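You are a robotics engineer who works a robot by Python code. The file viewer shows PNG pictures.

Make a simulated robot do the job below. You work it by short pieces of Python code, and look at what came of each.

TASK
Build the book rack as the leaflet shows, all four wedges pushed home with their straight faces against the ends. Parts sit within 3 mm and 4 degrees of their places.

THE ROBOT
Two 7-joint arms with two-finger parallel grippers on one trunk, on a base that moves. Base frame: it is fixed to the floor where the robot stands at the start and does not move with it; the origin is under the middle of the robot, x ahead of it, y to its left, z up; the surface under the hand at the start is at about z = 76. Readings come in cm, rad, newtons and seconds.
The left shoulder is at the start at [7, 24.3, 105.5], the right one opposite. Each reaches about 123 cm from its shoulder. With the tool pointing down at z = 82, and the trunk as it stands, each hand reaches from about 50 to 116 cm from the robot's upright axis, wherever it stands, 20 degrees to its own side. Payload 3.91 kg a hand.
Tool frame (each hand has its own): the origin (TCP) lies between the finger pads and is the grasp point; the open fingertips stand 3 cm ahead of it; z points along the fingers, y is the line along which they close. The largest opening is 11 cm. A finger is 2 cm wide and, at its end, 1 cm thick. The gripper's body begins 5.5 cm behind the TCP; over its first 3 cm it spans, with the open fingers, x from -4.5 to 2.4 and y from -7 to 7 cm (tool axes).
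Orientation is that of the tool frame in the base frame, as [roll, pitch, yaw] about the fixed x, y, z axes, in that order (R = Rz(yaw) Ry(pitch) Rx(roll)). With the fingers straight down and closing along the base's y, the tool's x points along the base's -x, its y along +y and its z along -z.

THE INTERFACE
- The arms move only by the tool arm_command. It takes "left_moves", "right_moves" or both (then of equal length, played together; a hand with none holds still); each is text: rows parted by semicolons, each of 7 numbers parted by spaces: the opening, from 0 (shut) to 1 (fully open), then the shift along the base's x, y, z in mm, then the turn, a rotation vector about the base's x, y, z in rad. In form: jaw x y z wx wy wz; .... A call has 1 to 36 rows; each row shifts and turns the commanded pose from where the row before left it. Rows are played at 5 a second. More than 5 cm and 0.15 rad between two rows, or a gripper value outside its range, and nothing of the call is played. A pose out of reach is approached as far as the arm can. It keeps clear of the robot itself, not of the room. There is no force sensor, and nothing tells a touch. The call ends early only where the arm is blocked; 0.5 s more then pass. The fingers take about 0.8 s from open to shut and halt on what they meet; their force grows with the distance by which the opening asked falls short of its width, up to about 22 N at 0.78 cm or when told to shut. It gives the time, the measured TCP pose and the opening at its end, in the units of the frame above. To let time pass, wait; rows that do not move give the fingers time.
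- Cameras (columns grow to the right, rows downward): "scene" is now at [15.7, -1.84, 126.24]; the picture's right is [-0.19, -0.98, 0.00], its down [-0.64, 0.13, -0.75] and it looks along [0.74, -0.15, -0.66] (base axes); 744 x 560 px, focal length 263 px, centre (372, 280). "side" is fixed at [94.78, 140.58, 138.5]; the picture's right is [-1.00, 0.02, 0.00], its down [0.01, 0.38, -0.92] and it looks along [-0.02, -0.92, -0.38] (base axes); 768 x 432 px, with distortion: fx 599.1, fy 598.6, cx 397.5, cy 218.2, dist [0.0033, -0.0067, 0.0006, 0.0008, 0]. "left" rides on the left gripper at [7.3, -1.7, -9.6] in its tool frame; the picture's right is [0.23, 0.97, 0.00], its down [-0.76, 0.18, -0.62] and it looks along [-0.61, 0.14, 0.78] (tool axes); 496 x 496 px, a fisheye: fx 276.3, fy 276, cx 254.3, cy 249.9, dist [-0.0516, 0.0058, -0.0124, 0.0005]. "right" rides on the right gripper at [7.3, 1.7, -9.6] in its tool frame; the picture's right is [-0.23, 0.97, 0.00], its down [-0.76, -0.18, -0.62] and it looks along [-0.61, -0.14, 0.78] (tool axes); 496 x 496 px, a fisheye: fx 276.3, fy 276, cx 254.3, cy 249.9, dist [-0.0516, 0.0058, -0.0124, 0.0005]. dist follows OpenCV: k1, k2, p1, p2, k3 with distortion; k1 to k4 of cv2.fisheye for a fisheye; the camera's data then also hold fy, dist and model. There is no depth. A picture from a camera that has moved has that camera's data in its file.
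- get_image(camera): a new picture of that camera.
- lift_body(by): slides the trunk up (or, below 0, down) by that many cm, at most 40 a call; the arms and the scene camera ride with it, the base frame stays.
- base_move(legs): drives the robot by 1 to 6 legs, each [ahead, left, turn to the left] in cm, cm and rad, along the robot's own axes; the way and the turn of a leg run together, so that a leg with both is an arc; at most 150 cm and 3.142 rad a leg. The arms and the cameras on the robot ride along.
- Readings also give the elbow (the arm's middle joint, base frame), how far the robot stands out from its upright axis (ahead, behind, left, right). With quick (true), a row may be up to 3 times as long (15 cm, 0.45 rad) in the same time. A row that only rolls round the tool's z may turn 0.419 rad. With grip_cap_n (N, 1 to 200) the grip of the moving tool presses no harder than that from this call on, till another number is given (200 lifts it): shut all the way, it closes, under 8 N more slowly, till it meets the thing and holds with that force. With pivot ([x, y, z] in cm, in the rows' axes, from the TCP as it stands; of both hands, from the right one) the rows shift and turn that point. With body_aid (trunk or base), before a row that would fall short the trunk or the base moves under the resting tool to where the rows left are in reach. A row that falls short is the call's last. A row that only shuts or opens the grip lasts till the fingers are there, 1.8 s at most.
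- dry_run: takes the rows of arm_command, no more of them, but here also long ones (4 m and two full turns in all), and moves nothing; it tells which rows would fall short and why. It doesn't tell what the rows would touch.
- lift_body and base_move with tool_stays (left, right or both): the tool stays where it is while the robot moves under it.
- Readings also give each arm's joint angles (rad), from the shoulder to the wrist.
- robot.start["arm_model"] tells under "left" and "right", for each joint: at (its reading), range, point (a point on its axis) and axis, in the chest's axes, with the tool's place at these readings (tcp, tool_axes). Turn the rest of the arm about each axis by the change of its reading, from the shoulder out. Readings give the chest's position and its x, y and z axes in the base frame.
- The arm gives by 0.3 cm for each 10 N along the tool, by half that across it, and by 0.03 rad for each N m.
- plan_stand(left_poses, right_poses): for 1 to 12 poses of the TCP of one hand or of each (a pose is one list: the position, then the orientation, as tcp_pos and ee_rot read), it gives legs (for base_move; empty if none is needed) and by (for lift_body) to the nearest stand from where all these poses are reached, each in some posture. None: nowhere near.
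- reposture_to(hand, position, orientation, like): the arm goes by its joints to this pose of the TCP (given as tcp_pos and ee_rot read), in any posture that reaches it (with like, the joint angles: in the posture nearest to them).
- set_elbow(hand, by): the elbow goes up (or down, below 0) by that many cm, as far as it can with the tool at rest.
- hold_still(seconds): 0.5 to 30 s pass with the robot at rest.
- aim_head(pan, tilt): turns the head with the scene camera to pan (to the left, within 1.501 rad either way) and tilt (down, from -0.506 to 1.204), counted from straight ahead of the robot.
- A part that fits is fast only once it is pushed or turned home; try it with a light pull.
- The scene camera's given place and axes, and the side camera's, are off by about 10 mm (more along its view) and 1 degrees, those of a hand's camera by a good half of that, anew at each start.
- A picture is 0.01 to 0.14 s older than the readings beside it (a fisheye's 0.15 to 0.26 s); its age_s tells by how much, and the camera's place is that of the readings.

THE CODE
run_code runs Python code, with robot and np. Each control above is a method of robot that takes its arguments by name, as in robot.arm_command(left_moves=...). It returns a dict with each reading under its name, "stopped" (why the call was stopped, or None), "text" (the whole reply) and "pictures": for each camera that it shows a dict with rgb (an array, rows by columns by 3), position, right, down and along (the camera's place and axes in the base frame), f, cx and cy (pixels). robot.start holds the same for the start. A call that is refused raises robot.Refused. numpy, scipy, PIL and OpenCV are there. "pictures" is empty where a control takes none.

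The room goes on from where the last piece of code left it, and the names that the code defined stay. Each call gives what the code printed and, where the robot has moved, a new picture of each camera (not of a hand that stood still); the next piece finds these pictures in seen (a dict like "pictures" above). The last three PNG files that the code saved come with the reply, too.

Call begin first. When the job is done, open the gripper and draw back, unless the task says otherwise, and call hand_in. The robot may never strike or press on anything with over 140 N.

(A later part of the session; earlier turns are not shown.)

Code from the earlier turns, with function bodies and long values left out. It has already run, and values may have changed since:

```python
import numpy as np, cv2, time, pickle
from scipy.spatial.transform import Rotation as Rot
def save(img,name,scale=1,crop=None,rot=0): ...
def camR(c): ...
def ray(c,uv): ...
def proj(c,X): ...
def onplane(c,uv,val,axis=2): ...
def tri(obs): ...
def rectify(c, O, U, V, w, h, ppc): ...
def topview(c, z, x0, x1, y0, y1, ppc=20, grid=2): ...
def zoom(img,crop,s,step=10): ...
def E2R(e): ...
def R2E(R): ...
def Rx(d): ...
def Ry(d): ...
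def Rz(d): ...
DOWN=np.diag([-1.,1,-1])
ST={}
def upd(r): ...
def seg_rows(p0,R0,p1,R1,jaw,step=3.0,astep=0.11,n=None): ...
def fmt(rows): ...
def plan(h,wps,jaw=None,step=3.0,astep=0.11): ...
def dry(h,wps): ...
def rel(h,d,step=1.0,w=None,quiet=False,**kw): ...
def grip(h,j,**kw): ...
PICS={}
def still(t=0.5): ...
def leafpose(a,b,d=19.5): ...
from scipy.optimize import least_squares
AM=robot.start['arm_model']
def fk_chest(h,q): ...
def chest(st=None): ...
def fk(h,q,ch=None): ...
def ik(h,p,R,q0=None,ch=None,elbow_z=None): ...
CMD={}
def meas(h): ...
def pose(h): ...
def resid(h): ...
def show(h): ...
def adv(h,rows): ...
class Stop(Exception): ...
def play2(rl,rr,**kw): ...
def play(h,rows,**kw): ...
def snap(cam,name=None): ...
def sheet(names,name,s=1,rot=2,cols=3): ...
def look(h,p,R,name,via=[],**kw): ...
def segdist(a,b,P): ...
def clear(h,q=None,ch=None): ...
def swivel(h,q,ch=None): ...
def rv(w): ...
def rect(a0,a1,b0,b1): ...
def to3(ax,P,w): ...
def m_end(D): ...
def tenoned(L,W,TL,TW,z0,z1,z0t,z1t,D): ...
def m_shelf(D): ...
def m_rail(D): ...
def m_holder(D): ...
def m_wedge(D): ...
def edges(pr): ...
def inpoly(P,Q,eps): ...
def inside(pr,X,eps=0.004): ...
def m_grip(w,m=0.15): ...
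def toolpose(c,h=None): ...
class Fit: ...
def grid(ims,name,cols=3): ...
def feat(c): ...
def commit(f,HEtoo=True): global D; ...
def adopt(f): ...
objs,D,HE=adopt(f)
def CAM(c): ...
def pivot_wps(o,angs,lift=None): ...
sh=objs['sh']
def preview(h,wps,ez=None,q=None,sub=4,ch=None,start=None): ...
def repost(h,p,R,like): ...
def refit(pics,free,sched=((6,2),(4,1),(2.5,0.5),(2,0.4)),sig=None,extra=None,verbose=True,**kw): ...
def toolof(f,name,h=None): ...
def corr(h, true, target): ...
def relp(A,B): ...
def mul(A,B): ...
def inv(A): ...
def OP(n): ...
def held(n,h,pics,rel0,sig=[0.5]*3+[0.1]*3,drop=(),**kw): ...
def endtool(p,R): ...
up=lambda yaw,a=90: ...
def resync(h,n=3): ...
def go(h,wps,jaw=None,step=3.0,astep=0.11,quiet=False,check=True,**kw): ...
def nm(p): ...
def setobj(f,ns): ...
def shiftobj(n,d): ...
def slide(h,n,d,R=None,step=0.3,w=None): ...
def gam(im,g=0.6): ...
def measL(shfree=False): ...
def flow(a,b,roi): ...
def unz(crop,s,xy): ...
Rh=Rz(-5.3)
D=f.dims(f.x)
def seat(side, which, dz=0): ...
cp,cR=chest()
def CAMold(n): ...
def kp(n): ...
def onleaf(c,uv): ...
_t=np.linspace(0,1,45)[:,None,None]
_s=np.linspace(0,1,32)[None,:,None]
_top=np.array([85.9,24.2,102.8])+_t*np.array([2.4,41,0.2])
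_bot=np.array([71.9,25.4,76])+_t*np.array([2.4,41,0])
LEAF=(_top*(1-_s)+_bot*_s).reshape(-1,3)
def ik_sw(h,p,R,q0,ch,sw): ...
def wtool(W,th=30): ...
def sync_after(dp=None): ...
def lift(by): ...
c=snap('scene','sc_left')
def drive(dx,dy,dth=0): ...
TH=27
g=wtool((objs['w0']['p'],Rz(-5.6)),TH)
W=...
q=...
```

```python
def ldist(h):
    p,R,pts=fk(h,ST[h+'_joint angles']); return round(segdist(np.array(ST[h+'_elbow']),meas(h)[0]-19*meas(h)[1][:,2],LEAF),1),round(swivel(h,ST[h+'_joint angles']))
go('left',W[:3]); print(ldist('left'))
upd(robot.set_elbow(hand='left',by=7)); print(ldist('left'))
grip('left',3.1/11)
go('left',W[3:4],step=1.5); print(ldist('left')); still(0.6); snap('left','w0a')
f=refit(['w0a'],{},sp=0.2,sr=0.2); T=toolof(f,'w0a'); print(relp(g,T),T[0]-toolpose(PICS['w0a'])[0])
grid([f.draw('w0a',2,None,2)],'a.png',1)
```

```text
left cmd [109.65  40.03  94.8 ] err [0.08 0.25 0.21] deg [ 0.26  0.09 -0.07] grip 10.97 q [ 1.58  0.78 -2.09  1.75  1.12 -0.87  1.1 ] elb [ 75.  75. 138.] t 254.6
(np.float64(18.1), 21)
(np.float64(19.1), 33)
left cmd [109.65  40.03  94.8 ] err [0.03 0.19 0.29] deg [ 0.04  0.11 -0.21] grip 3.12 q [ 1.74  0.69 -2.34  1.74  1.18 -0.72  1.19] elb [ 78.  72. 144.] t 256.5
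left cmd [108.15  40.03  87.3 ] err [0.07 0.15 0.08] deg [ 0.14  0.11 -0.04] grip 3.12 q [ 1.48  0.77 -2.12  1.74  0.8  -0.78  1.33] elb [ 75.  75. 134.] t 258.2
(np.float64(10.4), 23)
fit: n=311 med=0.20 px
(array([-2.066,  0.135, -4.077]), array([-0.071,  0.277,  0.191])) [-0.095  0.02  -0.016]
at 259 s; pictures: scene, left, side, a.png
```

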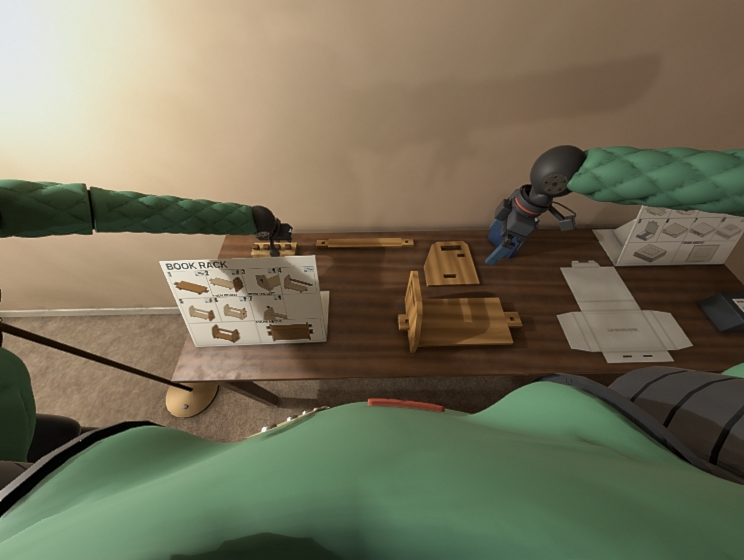

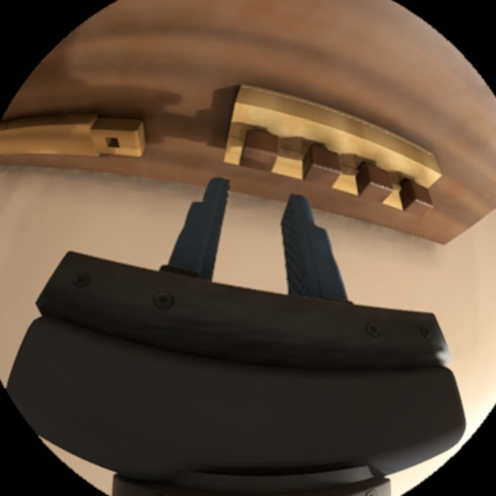

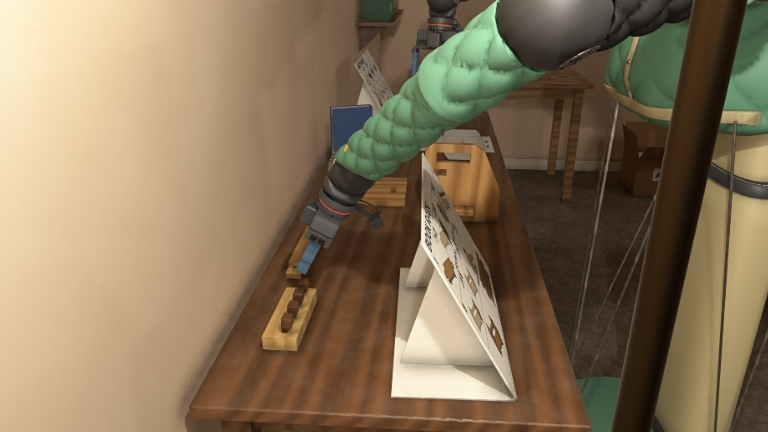

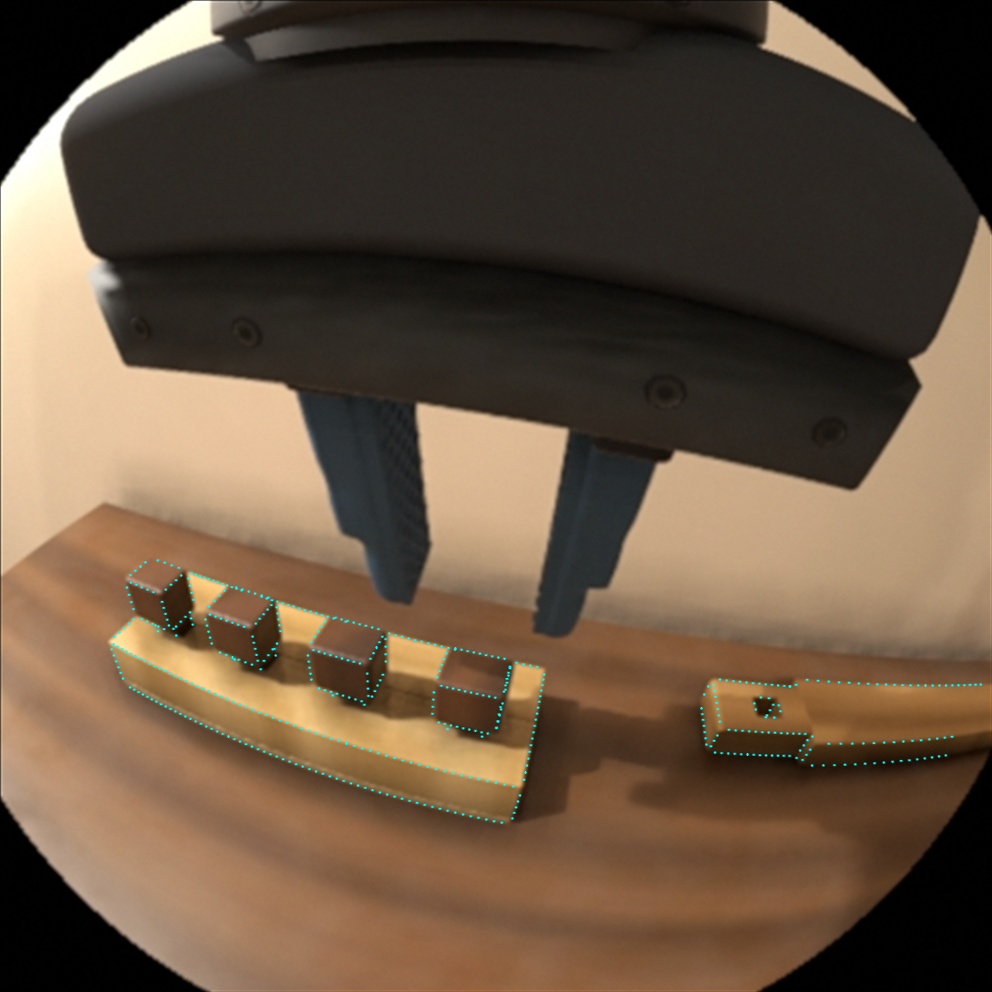

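```python
upd(robot.set_elbow(hand='left',by=5))
go('left',[corr('left',T,g)],step=1.0); print(ldist('left')); still(0.6); snap('left','w0b')
f=refit(['w0b'],{},sp=0.2,sr=0.2); T=toolof(f,'w0b'); print(relp(g,T))
grid([f.draw('w0b',4,(150,90,450,290),2)],'a.png',1)
```

```text
left cmd [108.15  39.9   82.73] err [ 0.07  0.13 -0.04] deg [-0.08  0.07 -0.02] grip 3.12 q [ 1.43  0.73 -2.15  1.68  0.74 -0.72  1.39] elb [ 77.  73. 131.] t 261.5
(np.float64(7.9), 25)
fit: n=303 med=0.23 px
(array([-0.032, -0.012,  0.106]), array([ 0.353, -0.014, -0.053]))
at 262 s; pictures: scene, left, side, a.png
```

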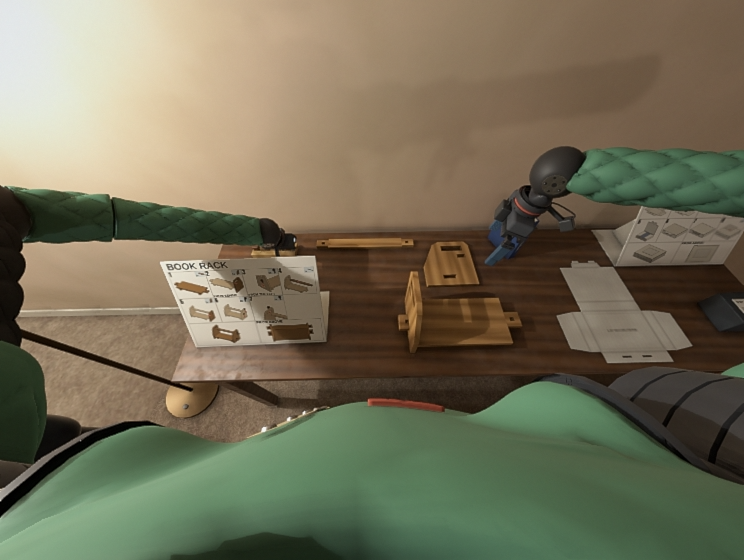

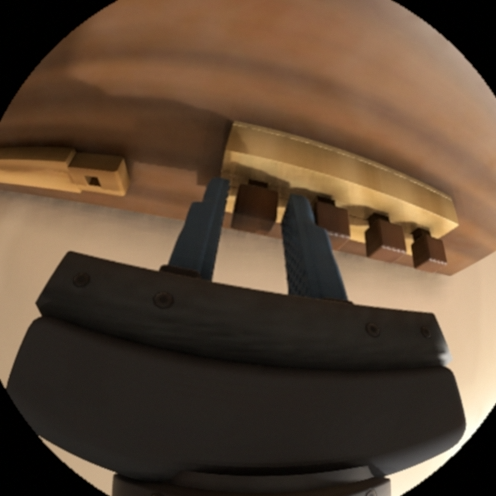

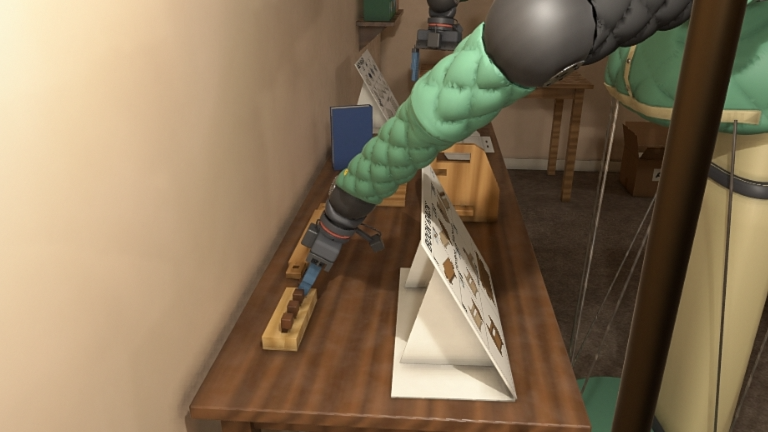

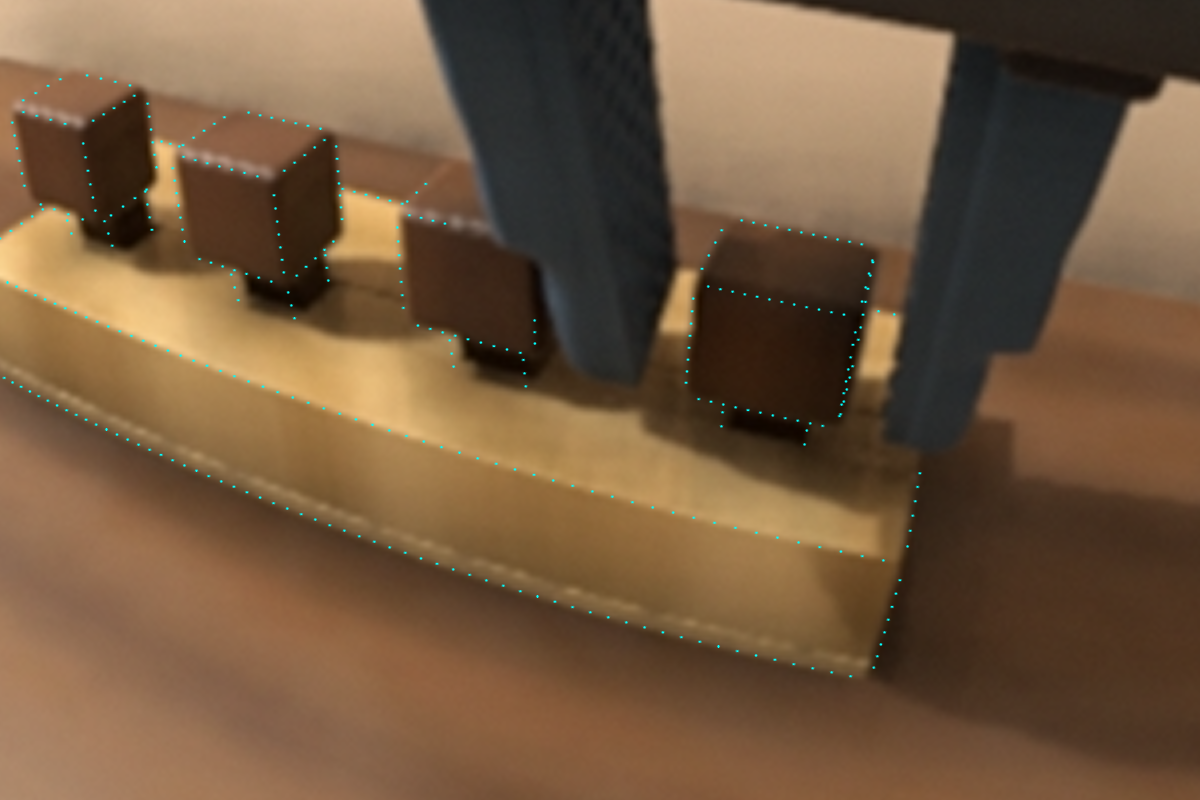

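```python
rel('left',Rz(-5.6)@[-0.12,0,0.03]); grip('left',2.5/11); grip('left',0); still(0.6); snap('left','w0c')
rel('left',[0,0,1.5],step=0.4); still(0.6); snap('left','w0d')
rel('left',[0,0,4.5],step=1.0); still(0.6); snap('left','w0e')
grid([gam(np.rot90(zoom(PICS[n]['rgb'],(200,100,330,260),4,0),2),0.7) for n in('w0c','w0d','w0e')],'a.png',3)
```

```text
left cmd [108.03  39.91  82.76] err [0.04 0.15 0.16] deg [-0.08  0.07 -0.13] grip 3.12 q [ 1.43  0.73 -2.15  1.68  0.74 -0.72  1.39] elb [ 76.  74. 131.] t 262.6
left cmd [108.03  39.91  82.76] err [0.2  0.06 0.11] deg [ 0.03  0.12 -0.08] grip 2.49 q [ 1.43  0.73 -2.15  1.68  0.74 -0.72  1.39] elb [ 76.  74. 131.] t 263.2
left cmd [108.03  39.91  82.76] err [0.22 0.09 0.1 ] deg [ 0.03  0.12 -0.08] grip 2.11 q [ 1.43  0.73 -2.15  1.68  0.74 -0.72  1.39] elb [ 76.  74. 131.] t 263.8
left cmd [108.03  39.91  84.26] err [0.01 0.19 0.07] deg [ 0.03  0.12 -0.08] grip 2.11 q [ 1.45  0.74 -2.15  1.7   0.76 -0.74  1.38] elb [ 76.  74. 132.] t 266.3
left cmd [108.03  39.91  88.76] err [-0.    0.09  0.19] deg [ 0.03  0.12 -0.08] grip 2.11 q [ 1.52  0.77 -2.15  1.76  0.81 -0.77  1.35] elb [ 76.  75. 135.] t 268.4
at 269 s; pictures: scene, left, side, a.png
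```

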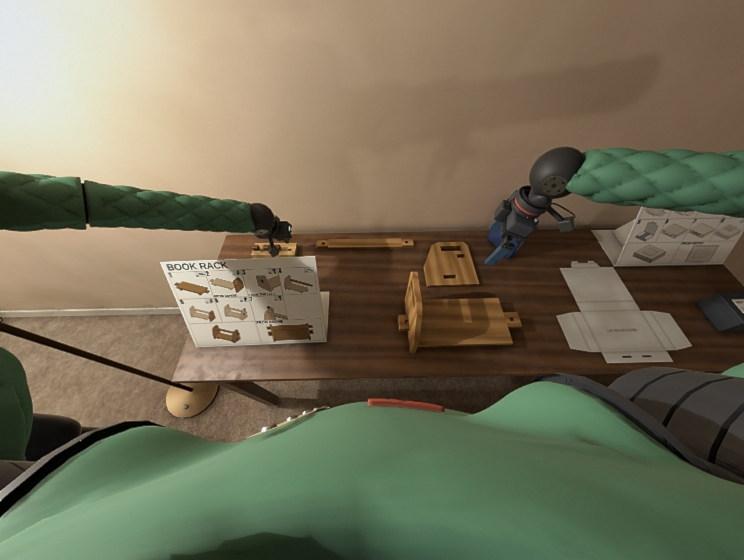

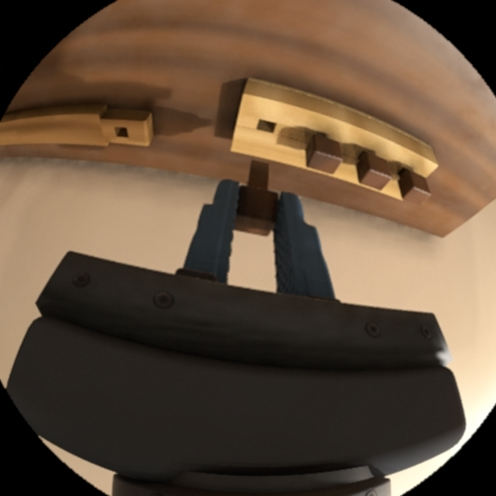

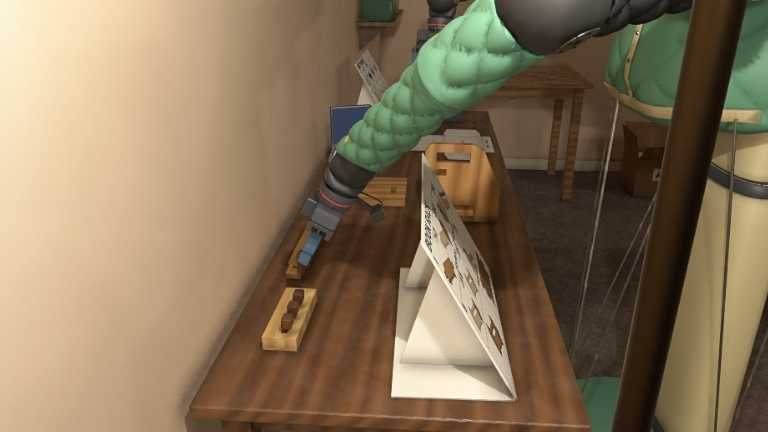

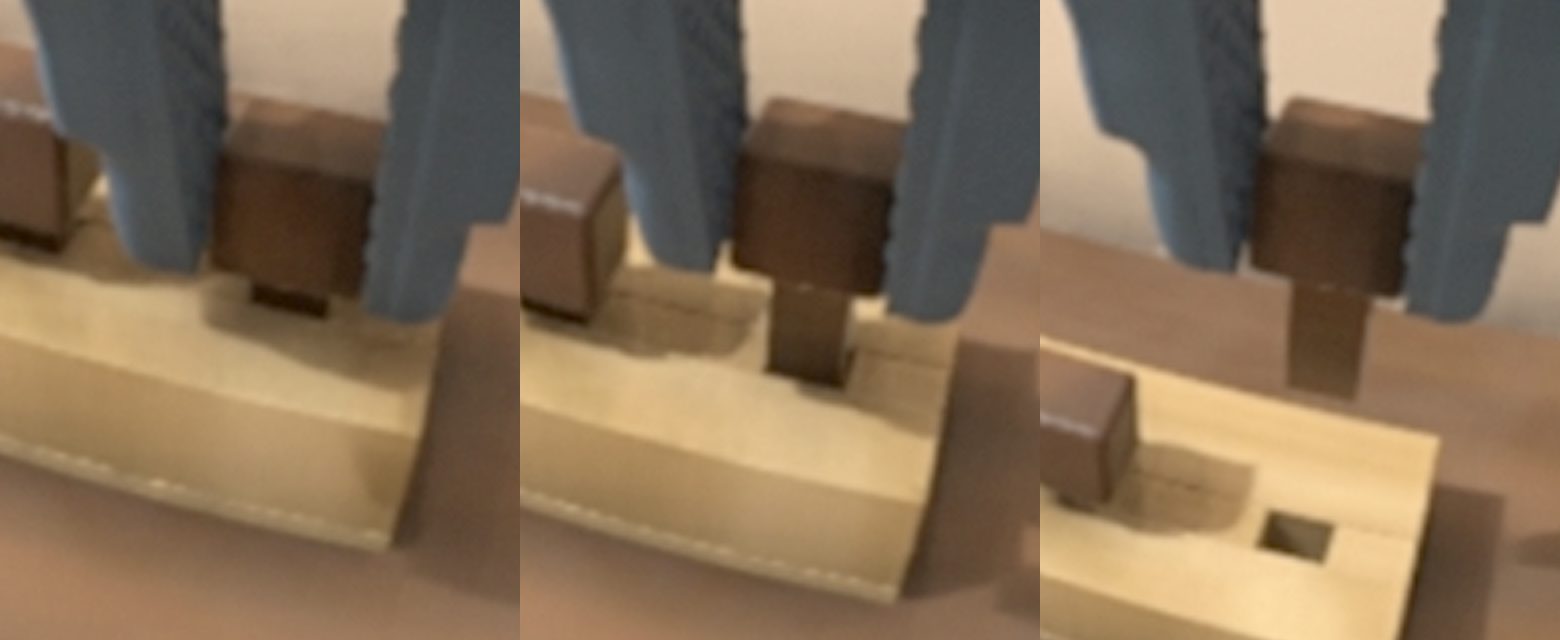

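```python
GW=inv(wtool((np.zeros(3),np.eye(3)),TH))
Wp=(np.array([92,5,101.]),Rz(-5)@Rx(-30))
go('left',[([109.5,39,98],None),([106,24,105],Rz(-5.6)@Ry(-20)@DOWN),([99,12,106],None),mul(Wp,inv(GW))]); print(ldist('left'))
Rv=Rz(85)@Ry(-40)@DOWN; vdir=Rv@np.array([-np.sin(0.28),-0.05,np.cos(0.28)])
pv=Wp[0]+Wp[1]@[-0.5,0,-3]-22*vdir-Rv@HE['right'][0]; print(pv)
go('right',[(pv+[0,-6,3],Rv),(pv,Rv)],step=2); still(0.6); snap('right','w0r'); snap('left','w0l')
D.update(wy=2.1)
f,G=held('w0','left',['w0l','w0r'],GW,sig=[0.3]*3+[0.05]*3,freeD=['bl','b0','b1','by','wx','wz'],sched=((8,3),(6,2),(4,1),(2.5,0.5),(2,0.4)))
print(relp(GW,G),{k:round(float(f.dims(f.x)[k]),2) for k in f.freeD},f.sd('D'))
u=proj(CAM('w0r'),Wp[0]+Wp[1]@[-0.5,0,-3])[0].astype(int); cr=(u[0]-45,u[1]-50,u[0]+45,u[1]+50)
grid([gam(f.draw('w0r',7,cr,2)),gam(np.rot90(zoom(PICS['w0r']['rgb'],cr,7,0),2)),gam(f.draw('w0l',7,(215,145,305,245),2))],'a.png',3)
```

```text
left cmd [ 89.66   5.87 102.14] err [-0.08  0.12  0.17] deg [-0.41 -0.    0.02] grip 2.11 q [ 1.43  0.52 -1.9   2.14  0.6  -0.9   2.03] elb [ 83.  63. 131.] t 274.3
(np.float64(16.6), 7)
[ 91.129  -3.658 108.058]
right cmd [ 91.13  -3.66 108.06] err [-0.15  0.05  0.14] deg [-0.11  0.08  0.18] grip 10.98 q [ 1.67  1.07 -2.06  2.12  1.86 -0.6  -0.72] elb [ 63. -55. 142.] t 277.4
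fit: n=557 med=0.18 px
(array([ 0.138, -0.001,  0.027]), array([-0.424, -1.942, -1.108])) {'bl': 3.76, 'b0': 1.11, 'b1': 0.54, 'by': 1.2, 'wx': 1.56, 'wz': 1.94} [0.131 0.044 0.073 0.092 0.06  0.044]
at 278 s; pictures: scene, right, left, side, a.png
```

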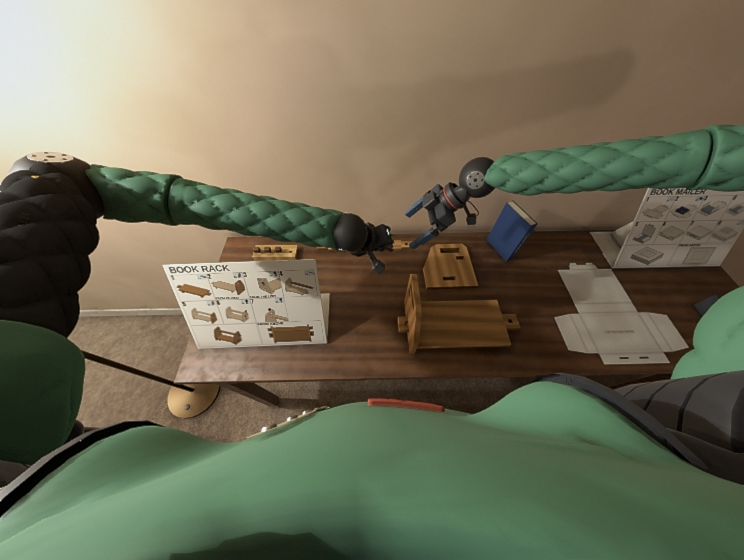

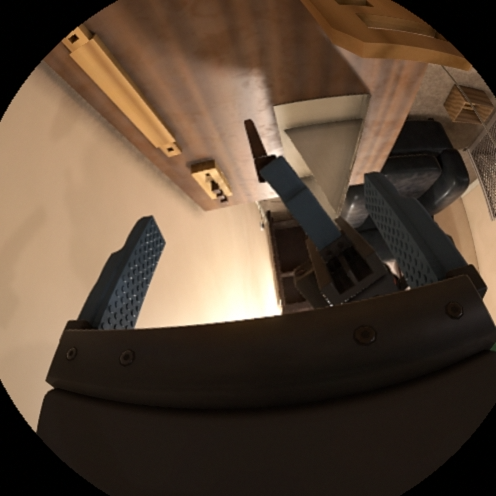

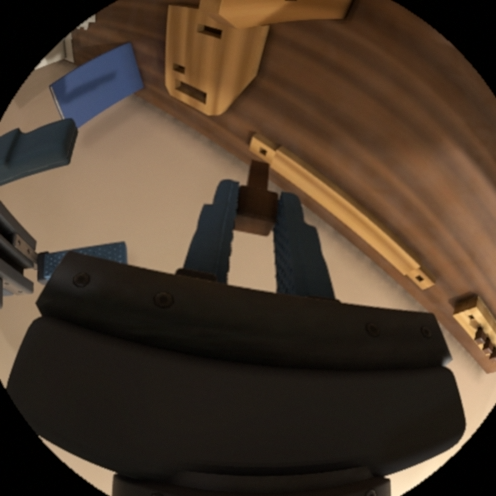

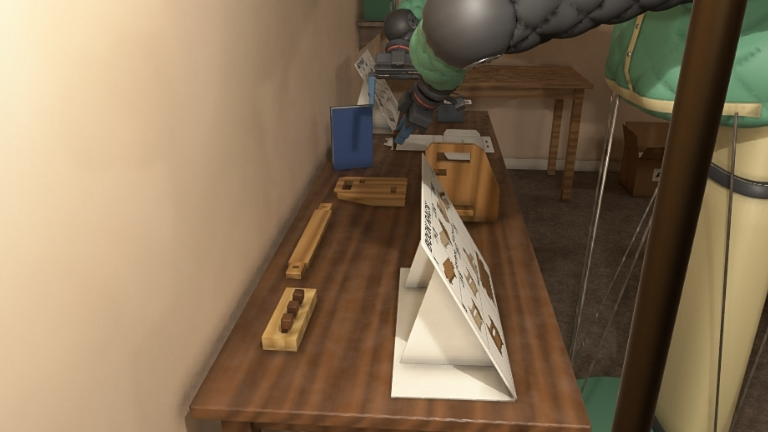

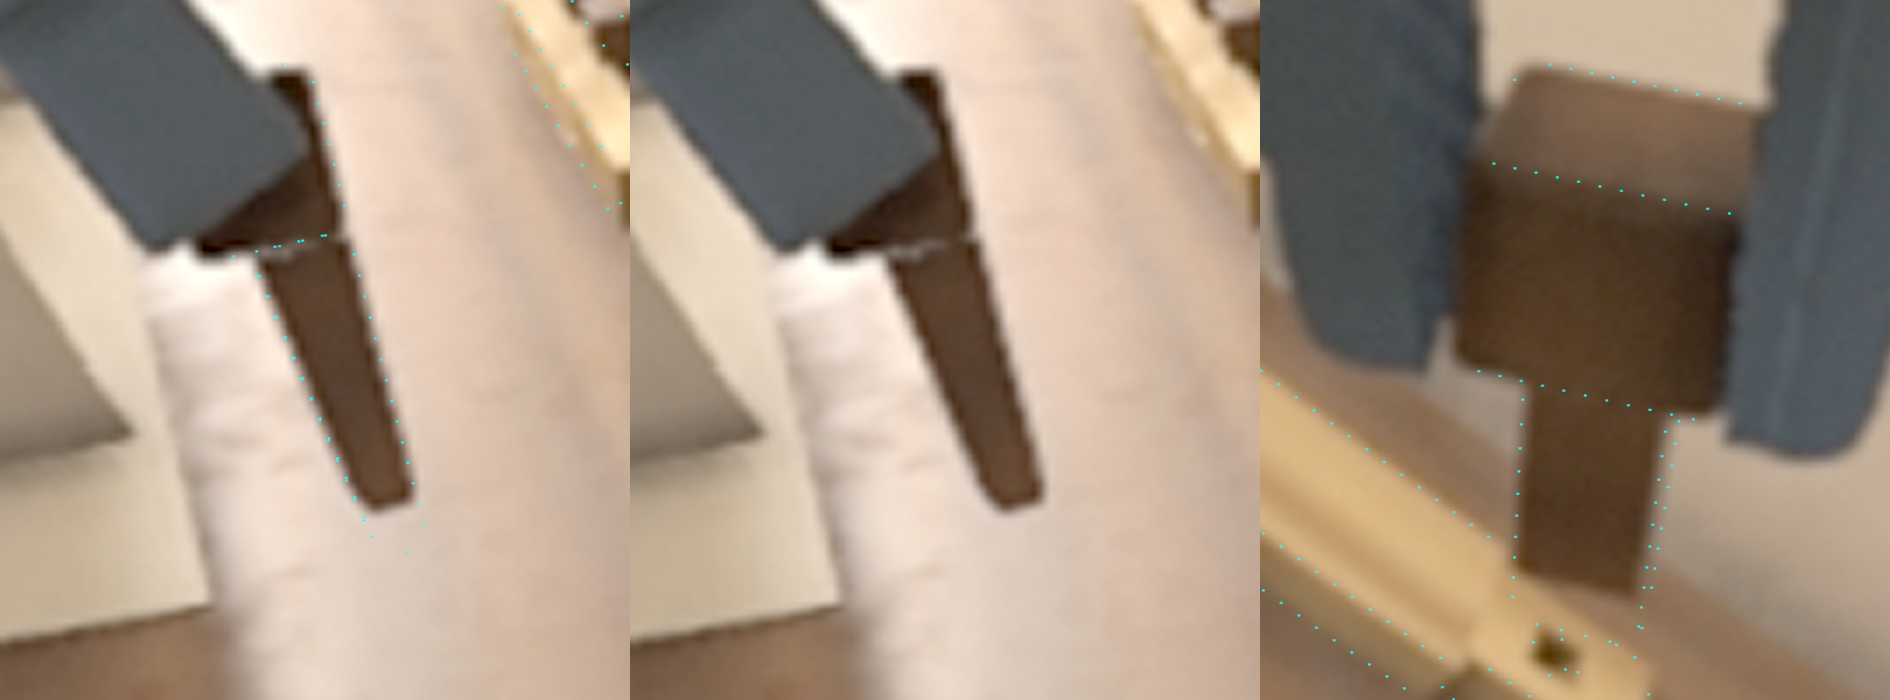

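```python
D.update(bl=3.15,b0=1.2,b1=0.7,by=1.15,wx=1.72,wz=1.85)
f,G=held('w0','left',['w0l','w0r'],GW,sig=[0.2]*3+[0.03]*3,freeD=['bl','b0','b1','by','wx','wz'],sched=((4,1.5),(3,1),(2.5,0.5),(2,0.4)))
print(relp(GW,G),{k:round(float(f.dims(f.x)[k]),2) for k in f.freeD},f.sd('D'))
grid([gam(f.draw('w0r',7,cr,2)),gam(f.draw('w0l',7,(215,145,305,245),2))],'a.png',2)
def seatp(side,which,dz,off=0.15):
    S=OP('sh'); s=1 if side=='L' else -1
    x,z=(0,4.4) if which=='sh' else (6.2,14.0)
    return mul(S,(np.array([x,s*(16.6+off),z+D['wz']+dz]),Rz(-90*s)))
q=np.array(ST['left_joint angles'])
W=[mul((np.array([90,5,102.]),Rz(-35)),inv(G)),mul((np.array([78,4,101.]),Rz(-95)),inv(G)),mul(seatp('L','sh',6,2.5),inv(G)),mul(seatp('L','sh',4),inv(G)),mul(seatp('L','sh',0.5),inv(G))]
for p,R in W:
  for sw in(5,20):
    q,e,pts=ik_sw('left',np.array(p,float),R,q,None,sw); print(np.round(p,1),'err %.1f'%e,q.round(2),pts[3].round(0),'dist %.1f'%segdist(pts[3],pts[5],LEAF))
```

```text
fit: n=557 med=0.19 px
(array([0.144, 0.002, 0.024]), array([-0.161, -1.75 , -0.608])) {'bl': 3.2, 'b0': 1.1, 'b1': 0.61, 'by': 1.17, 'wx': 1.57, 'wz': 1.94} [0.08  0.048 0.058 0.103 0.06  0.044]
[ 87.9   6.4 103.4] err 0.0 [ 1.43  0.44 -1.85  2.11  0.86 -1.18  1.25] [ 85.  59. 133.] dist 20.9
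[ 87.9   6.4 103.4] err 0.0 [ 1.65  0.36 -2.08  2.11  0.89 -1.    1.42] [ 87.  55. 143.] dist 22.3
[ 78.2   6.5 102.4] err 0.0 [ 1.42  0.51 -1.88  2.18  1.19 -0.9   0.11] [ 83.  63. 132.] dist 19.8
[ 78.2   6.5 102.4] err 0.0 [ 1.64  0.42 -2.12  2.18  1.2  -0.68  0.23] [ 86.  59. 143.] dist 20.5
[74.4  3.8 89.6] err 0.0 [ 1.28  0.41 -2.01  2.08  0.93 -0.81  0.24] [ 83.  58. 125.] dist 12.3
[74.4  3.8 89.6] err 0.0 [ 1.48  0.3  -2.23  2.08  0.89 -0.63  0.45] [ 87.  52. 134.] dist 13.4
[74.2  1.4 87.6] err 0.0 [ 1.27  0.35 -2.03  2.03  0.91 -0.79  0.27] [ 84.  55. 124.] dist 11.4
[74.2  1.4 87.6] err 0.0 [ 1.46  0.24 -2.24  2.03  0.87 -0.61  0.49] [ 88.  49. 132.] dist 12.8
[74.2  1.4 84.1] err 0.0 [ 1.23  0.34 -2.05  1.98  0.88 -0.76  0.26] [ 83.  54. 122.] dist 9.8
[74.2  1.4 84.1] err 0.0 [ 1.41  0.22 -2.26  1.98  0.83 -0.59  0.5 ] [ 87.  49. 130.] dist 10.7
at 278 s; pictures: a.png
```

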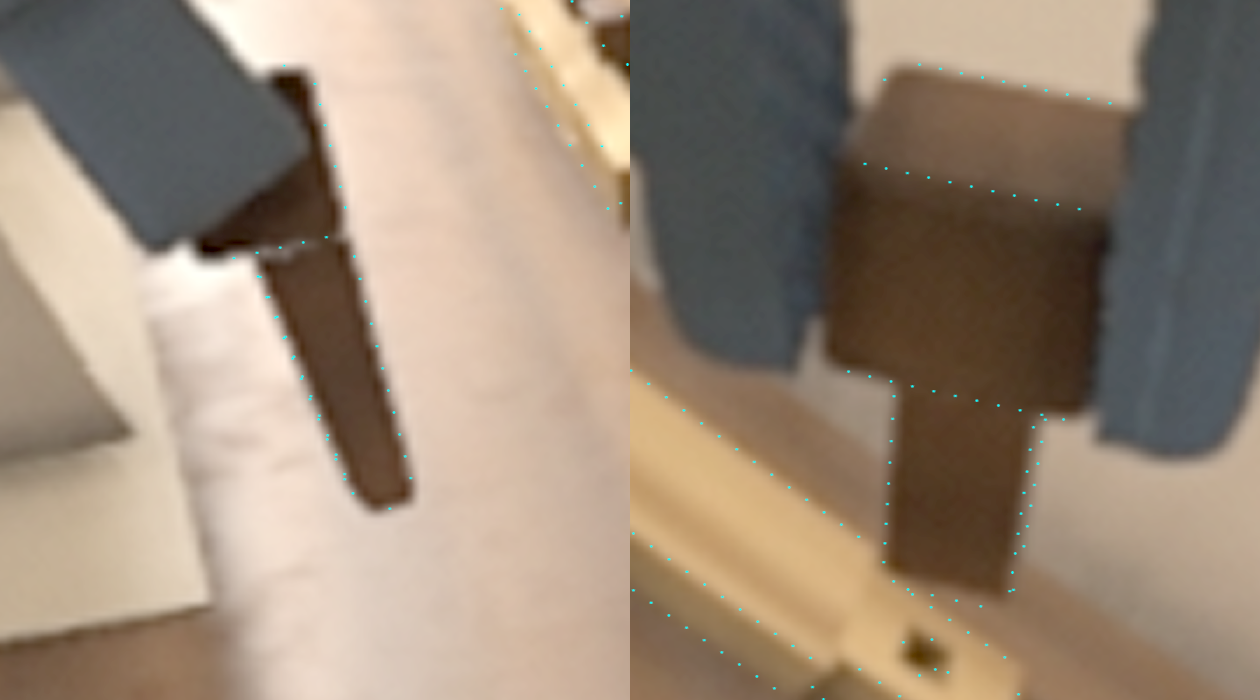

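```python
D.update(bl=3.2,b0=1.18,b1=0.66,by=1.15,wx=1.68,wz=1.9)
f,G=held('w0','left',['w0l','w0r'],G,sig=[0.1]*3+[0.02]*3,sched=((2.5,0.5),(2,0.4))); print(relp(GW,G))
go('right',[([84,-28,106],Rz(70)@Ry(-25)@DOWN)])
W=[mul((np.array([90,5,102.]),Rz(-35)),inv(G)),mul((np.array([78,4,101.]),Rz(-95)),inv(G)),mul(seatp('L','sh',6,2.0),inv(G)),mul(seatp('L','sh',4.6,0.8),inv(G))]
go('left',W[:3]); print(ldist('left')); go('left',W[3:],step=0.8); still(0.6); snap('left','w0f')
WID={'w0':dict(model='wedge',p=G[0],R=G[1],frame='left')}
f=refit(['w0f'],{'e2':[0.05,0.05,0,0.01,0,0.005]},extra=WID,sp=0.15,sr=0.15); T=toolof(f,'w0f')
Wn=mul(T,G); print(relp(seatp('L','sh',0,0),Wn)); print(relp(OP('sh'),f.opose('e2',f.x)))
grid([gam(f.draw('w0f',2,None,2)),gam(np.rot90(zoom(PICS['w0f']['rgb'],(200,90,330,250),6,0),2))],'a.png',2)
```

```text
fit: n=556 med=0.21 px
(array([0.18 , 0.004, 0.02 ]), array([-0.092, -2.222, -1.081]))
right cmd [ 84. -28. 106.] err [-0.26  0.03 -0.09] deg [-0.22  0.11  0.  ] grip 10.98 q [ 1.72  1.5  -2.1   2.16  1.63 -0.88 -0.66] elb [ 42. -62. 140.] t 281.1
left cmd [74.33  3.32 89.68] err [-0.19  0.32 -0.02] deg [0.03 0.14 0.01] grip 2.11 q [ 1.5   0.27 -2.25  2.09  0.86 -0.63  0.52] elb [ 87.  52. 135.] t 286.5
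(np.float64(13.8), 22)
left cmd [74.24  2.12 88.28] err [-0.15  0.11  0.15] deg [0.04 0.14 0.01] grip 2.11 q [ 1.49  0.25 -2.24  2.07  0.86 -0.63  0.52] elb [ 88.  50. 133.] t 287.6
fit: n=240 med=0.16 px
(array([-0.942, -0.091,  4.706]), array([-0.125,  0.061, -0.009]))
(array([ 0.497, 15.852,  0.017]), array([ 0.106,  0.046, -0.001]))
at 288 s; pictures: scene, right, left, side, a.png
```

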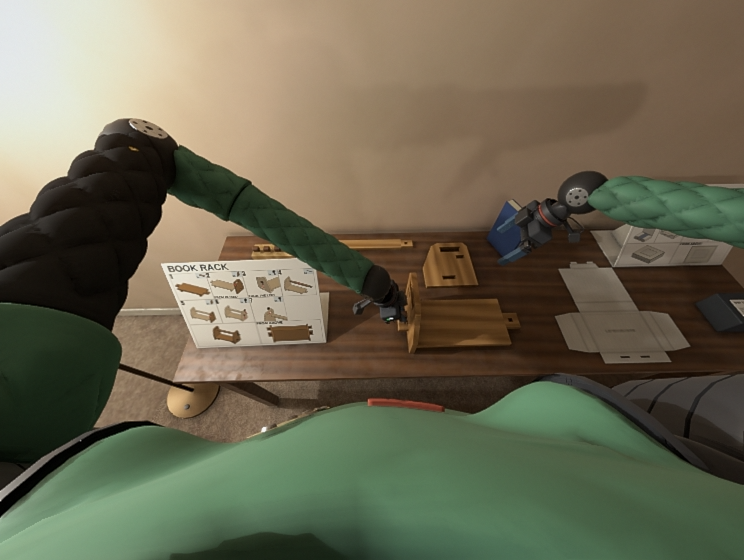

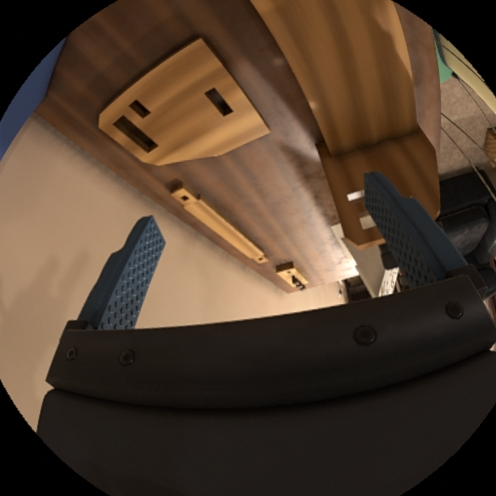

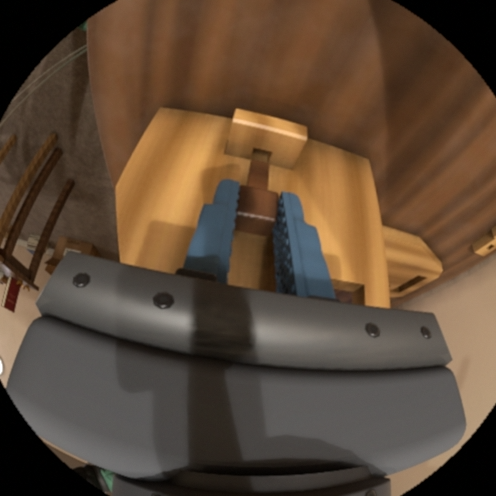

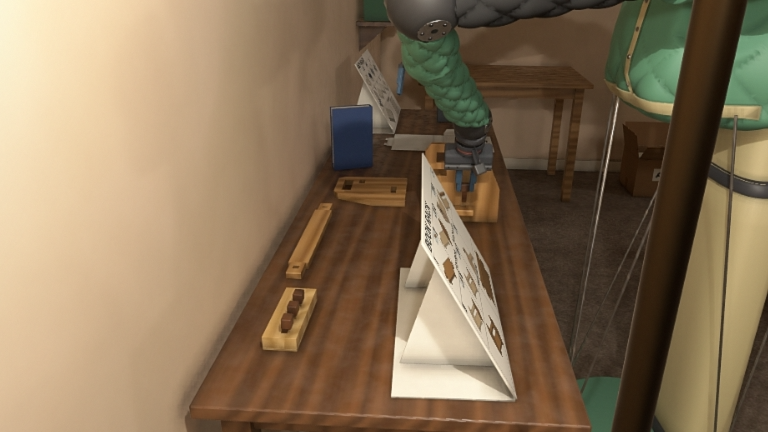

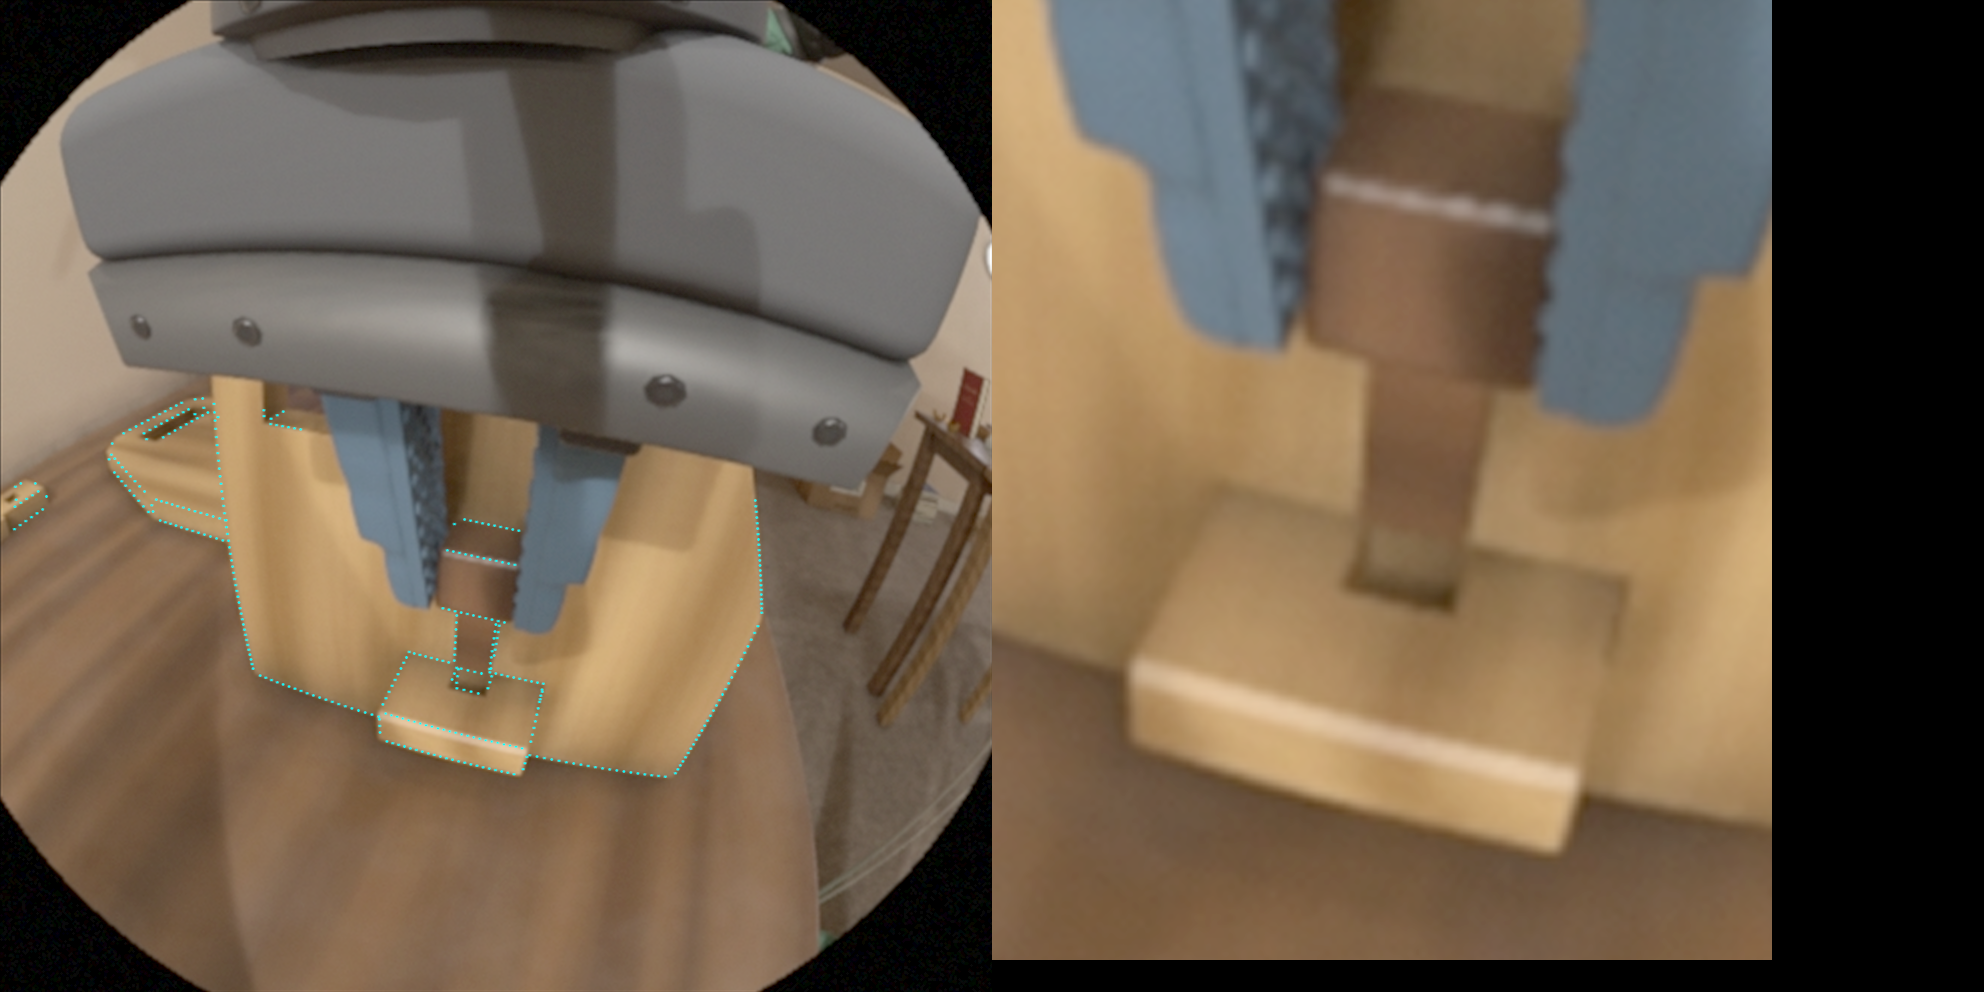

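```python
def holeframe(side,which):
    s=1 if side=='L' else -1
    if which=='sh': return mul(OP('sh'),(np.array([0,s*16.6,4.4]),Rz(-90*s)))
    return mul(OP('ra'),(np.array([0,s*16.6,0.8]),Rz(-90*s)))
def measW(h,wn,G,side,which,free={},extra_pics=[],sig=[0.05,0.03,0.05,0.005,0.005,0.005]):
    still(0.6); a=nm('W'); snap(h,a)
    ex={wn:dict(model='wedge',p=G[0],R=G[1],frame=h,free=sig,local=True)}
    f=refit([a]+extra_pics,free,extra=ex,sp=0.15,sr=0.15,verbose=False,sched=((4,1.2),(2.5,0.6),(2,0.4)))
    if free: setobj(f,free)
    Wn=f.opose(wn,f.x,PICS[a]); Hf=holeframe(side,which); r=mul(inv(Hf),Wn)
    tip=r[0]+r[1]@[0,0,-D['wz']-D['bl']]
    print('tip in hole frame',tip,'head underside %.2f'%(r[0][2]-D['wz']),'rot',np.degrees(Rot.from_matrix(r[1]).as_rotvec()).round(1),'in-hand shift',f.g(('o',wn),f.x)[:3].round(2))
    return f,a,tip,Hf
def wview(f,a,h='left'):
    cr=(200,90,330,250) if h=='left' else (185,100,315,260)
    grid([gam(f.draw(a,5,cr,2),0.7),gam(np.rot90(zoom(PICS[a]['rgb'],cr,5,0),2),0.7)],'a.png',2)
setobj(f,['e2']); objs['w0']['pics']=[]
f,a,tip,Hf=measW('left','w0',G,'L','sh')
rel('left',Hf[1]@(np.array([-0.25,0,0.35])-tip),step=0.4)
f,a,tip,Hf=measW('left','w0',G,'L','sh'); wview(f,a)
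```

```text
tip in hole frame [-0.952 -0.095  1.512] head underside 4.71 rot [-0.1  0.1  0. ] in-hand shift [0. 0. 0.]
left cmd [74.27  1.41 87.12] err [-0.02  0.08  0.08] deg [0.04 0.14 0.01] grip 2.11 q [ 1.47  0.24 -2.24  2.05  0.86 -0.63  0.52] elb [ 87.  50. 132.] t 290.0
tip in hole frame [-0.3    0.026  0.308] head underside 3.51 rot [-0.1  0.1  0. ] in-hand shift [0.   0.01 0.  ]
at 291 s; pictures: scene, left, side, a.png
```

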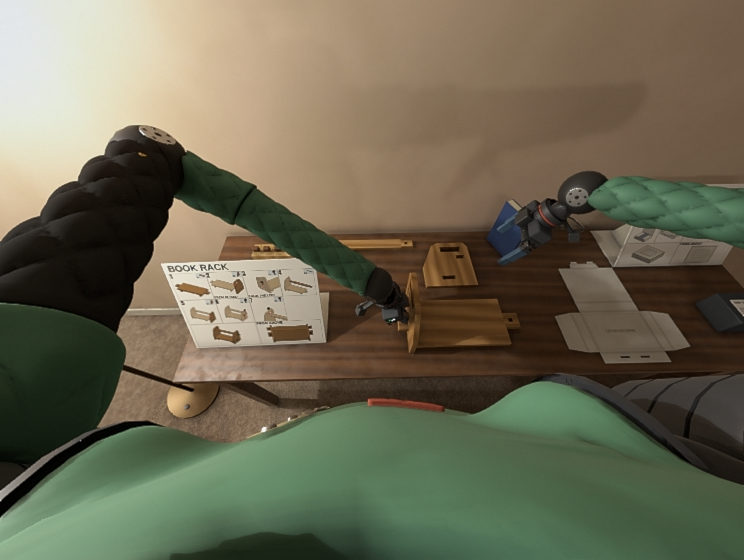

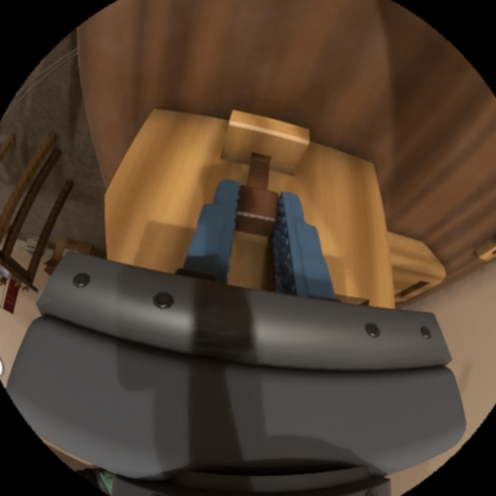

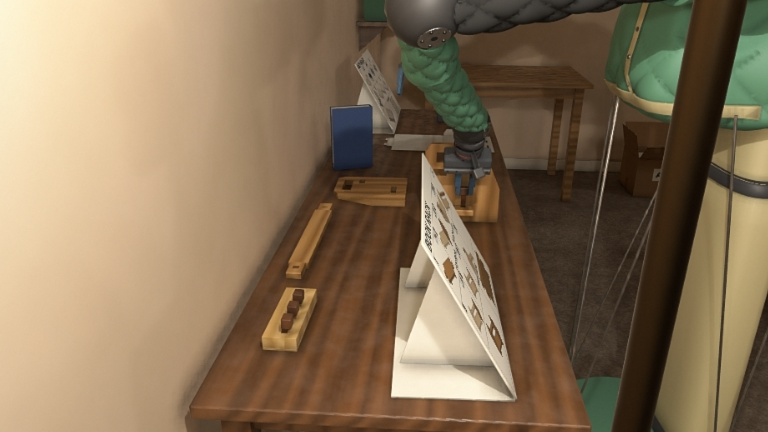

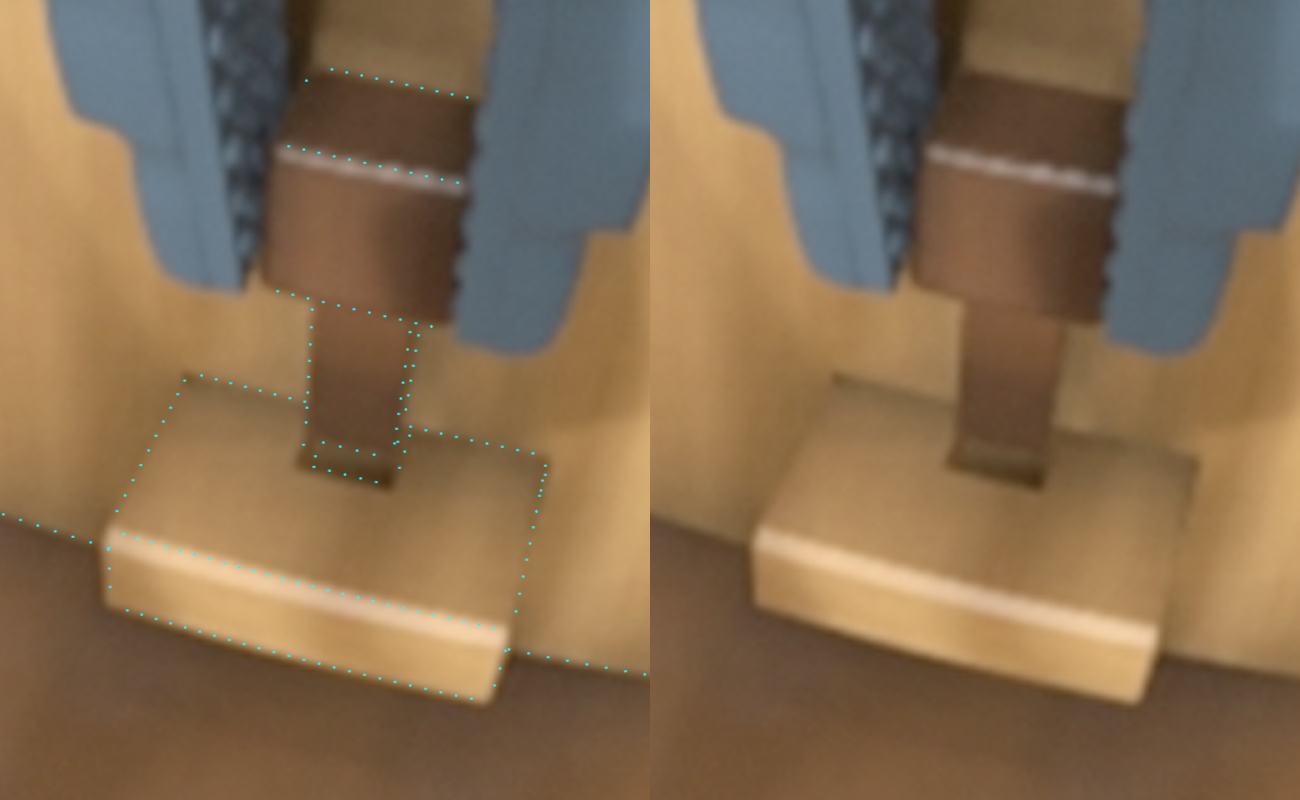

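```python
rel('left',Hf[1]@(np.array([-0.18,0,-0.6])-tip),step=0.25)
f,a,tip,Hf=measW('left','w0',G,'L','sh'); wview(f,a)
```

```text
left cmd [74.24  1.3  86.21] err [-0.07  0.08  0.07] deg [0.04 0.14 0.01] grip 2.11 q [ 1.45  0.23 -2.24  2.03  0.85 -0.63  0.52] elb [ 87.  49. 132.] t 292.0
tip in hole frame [-0.179  0.046 -0.633] head underside 2.57 rot [-0.1  0.1  0. ] in-hand shift [-0.    0.01  0.  ]
at 293 s; pictures: scene, left, side, a.png
```

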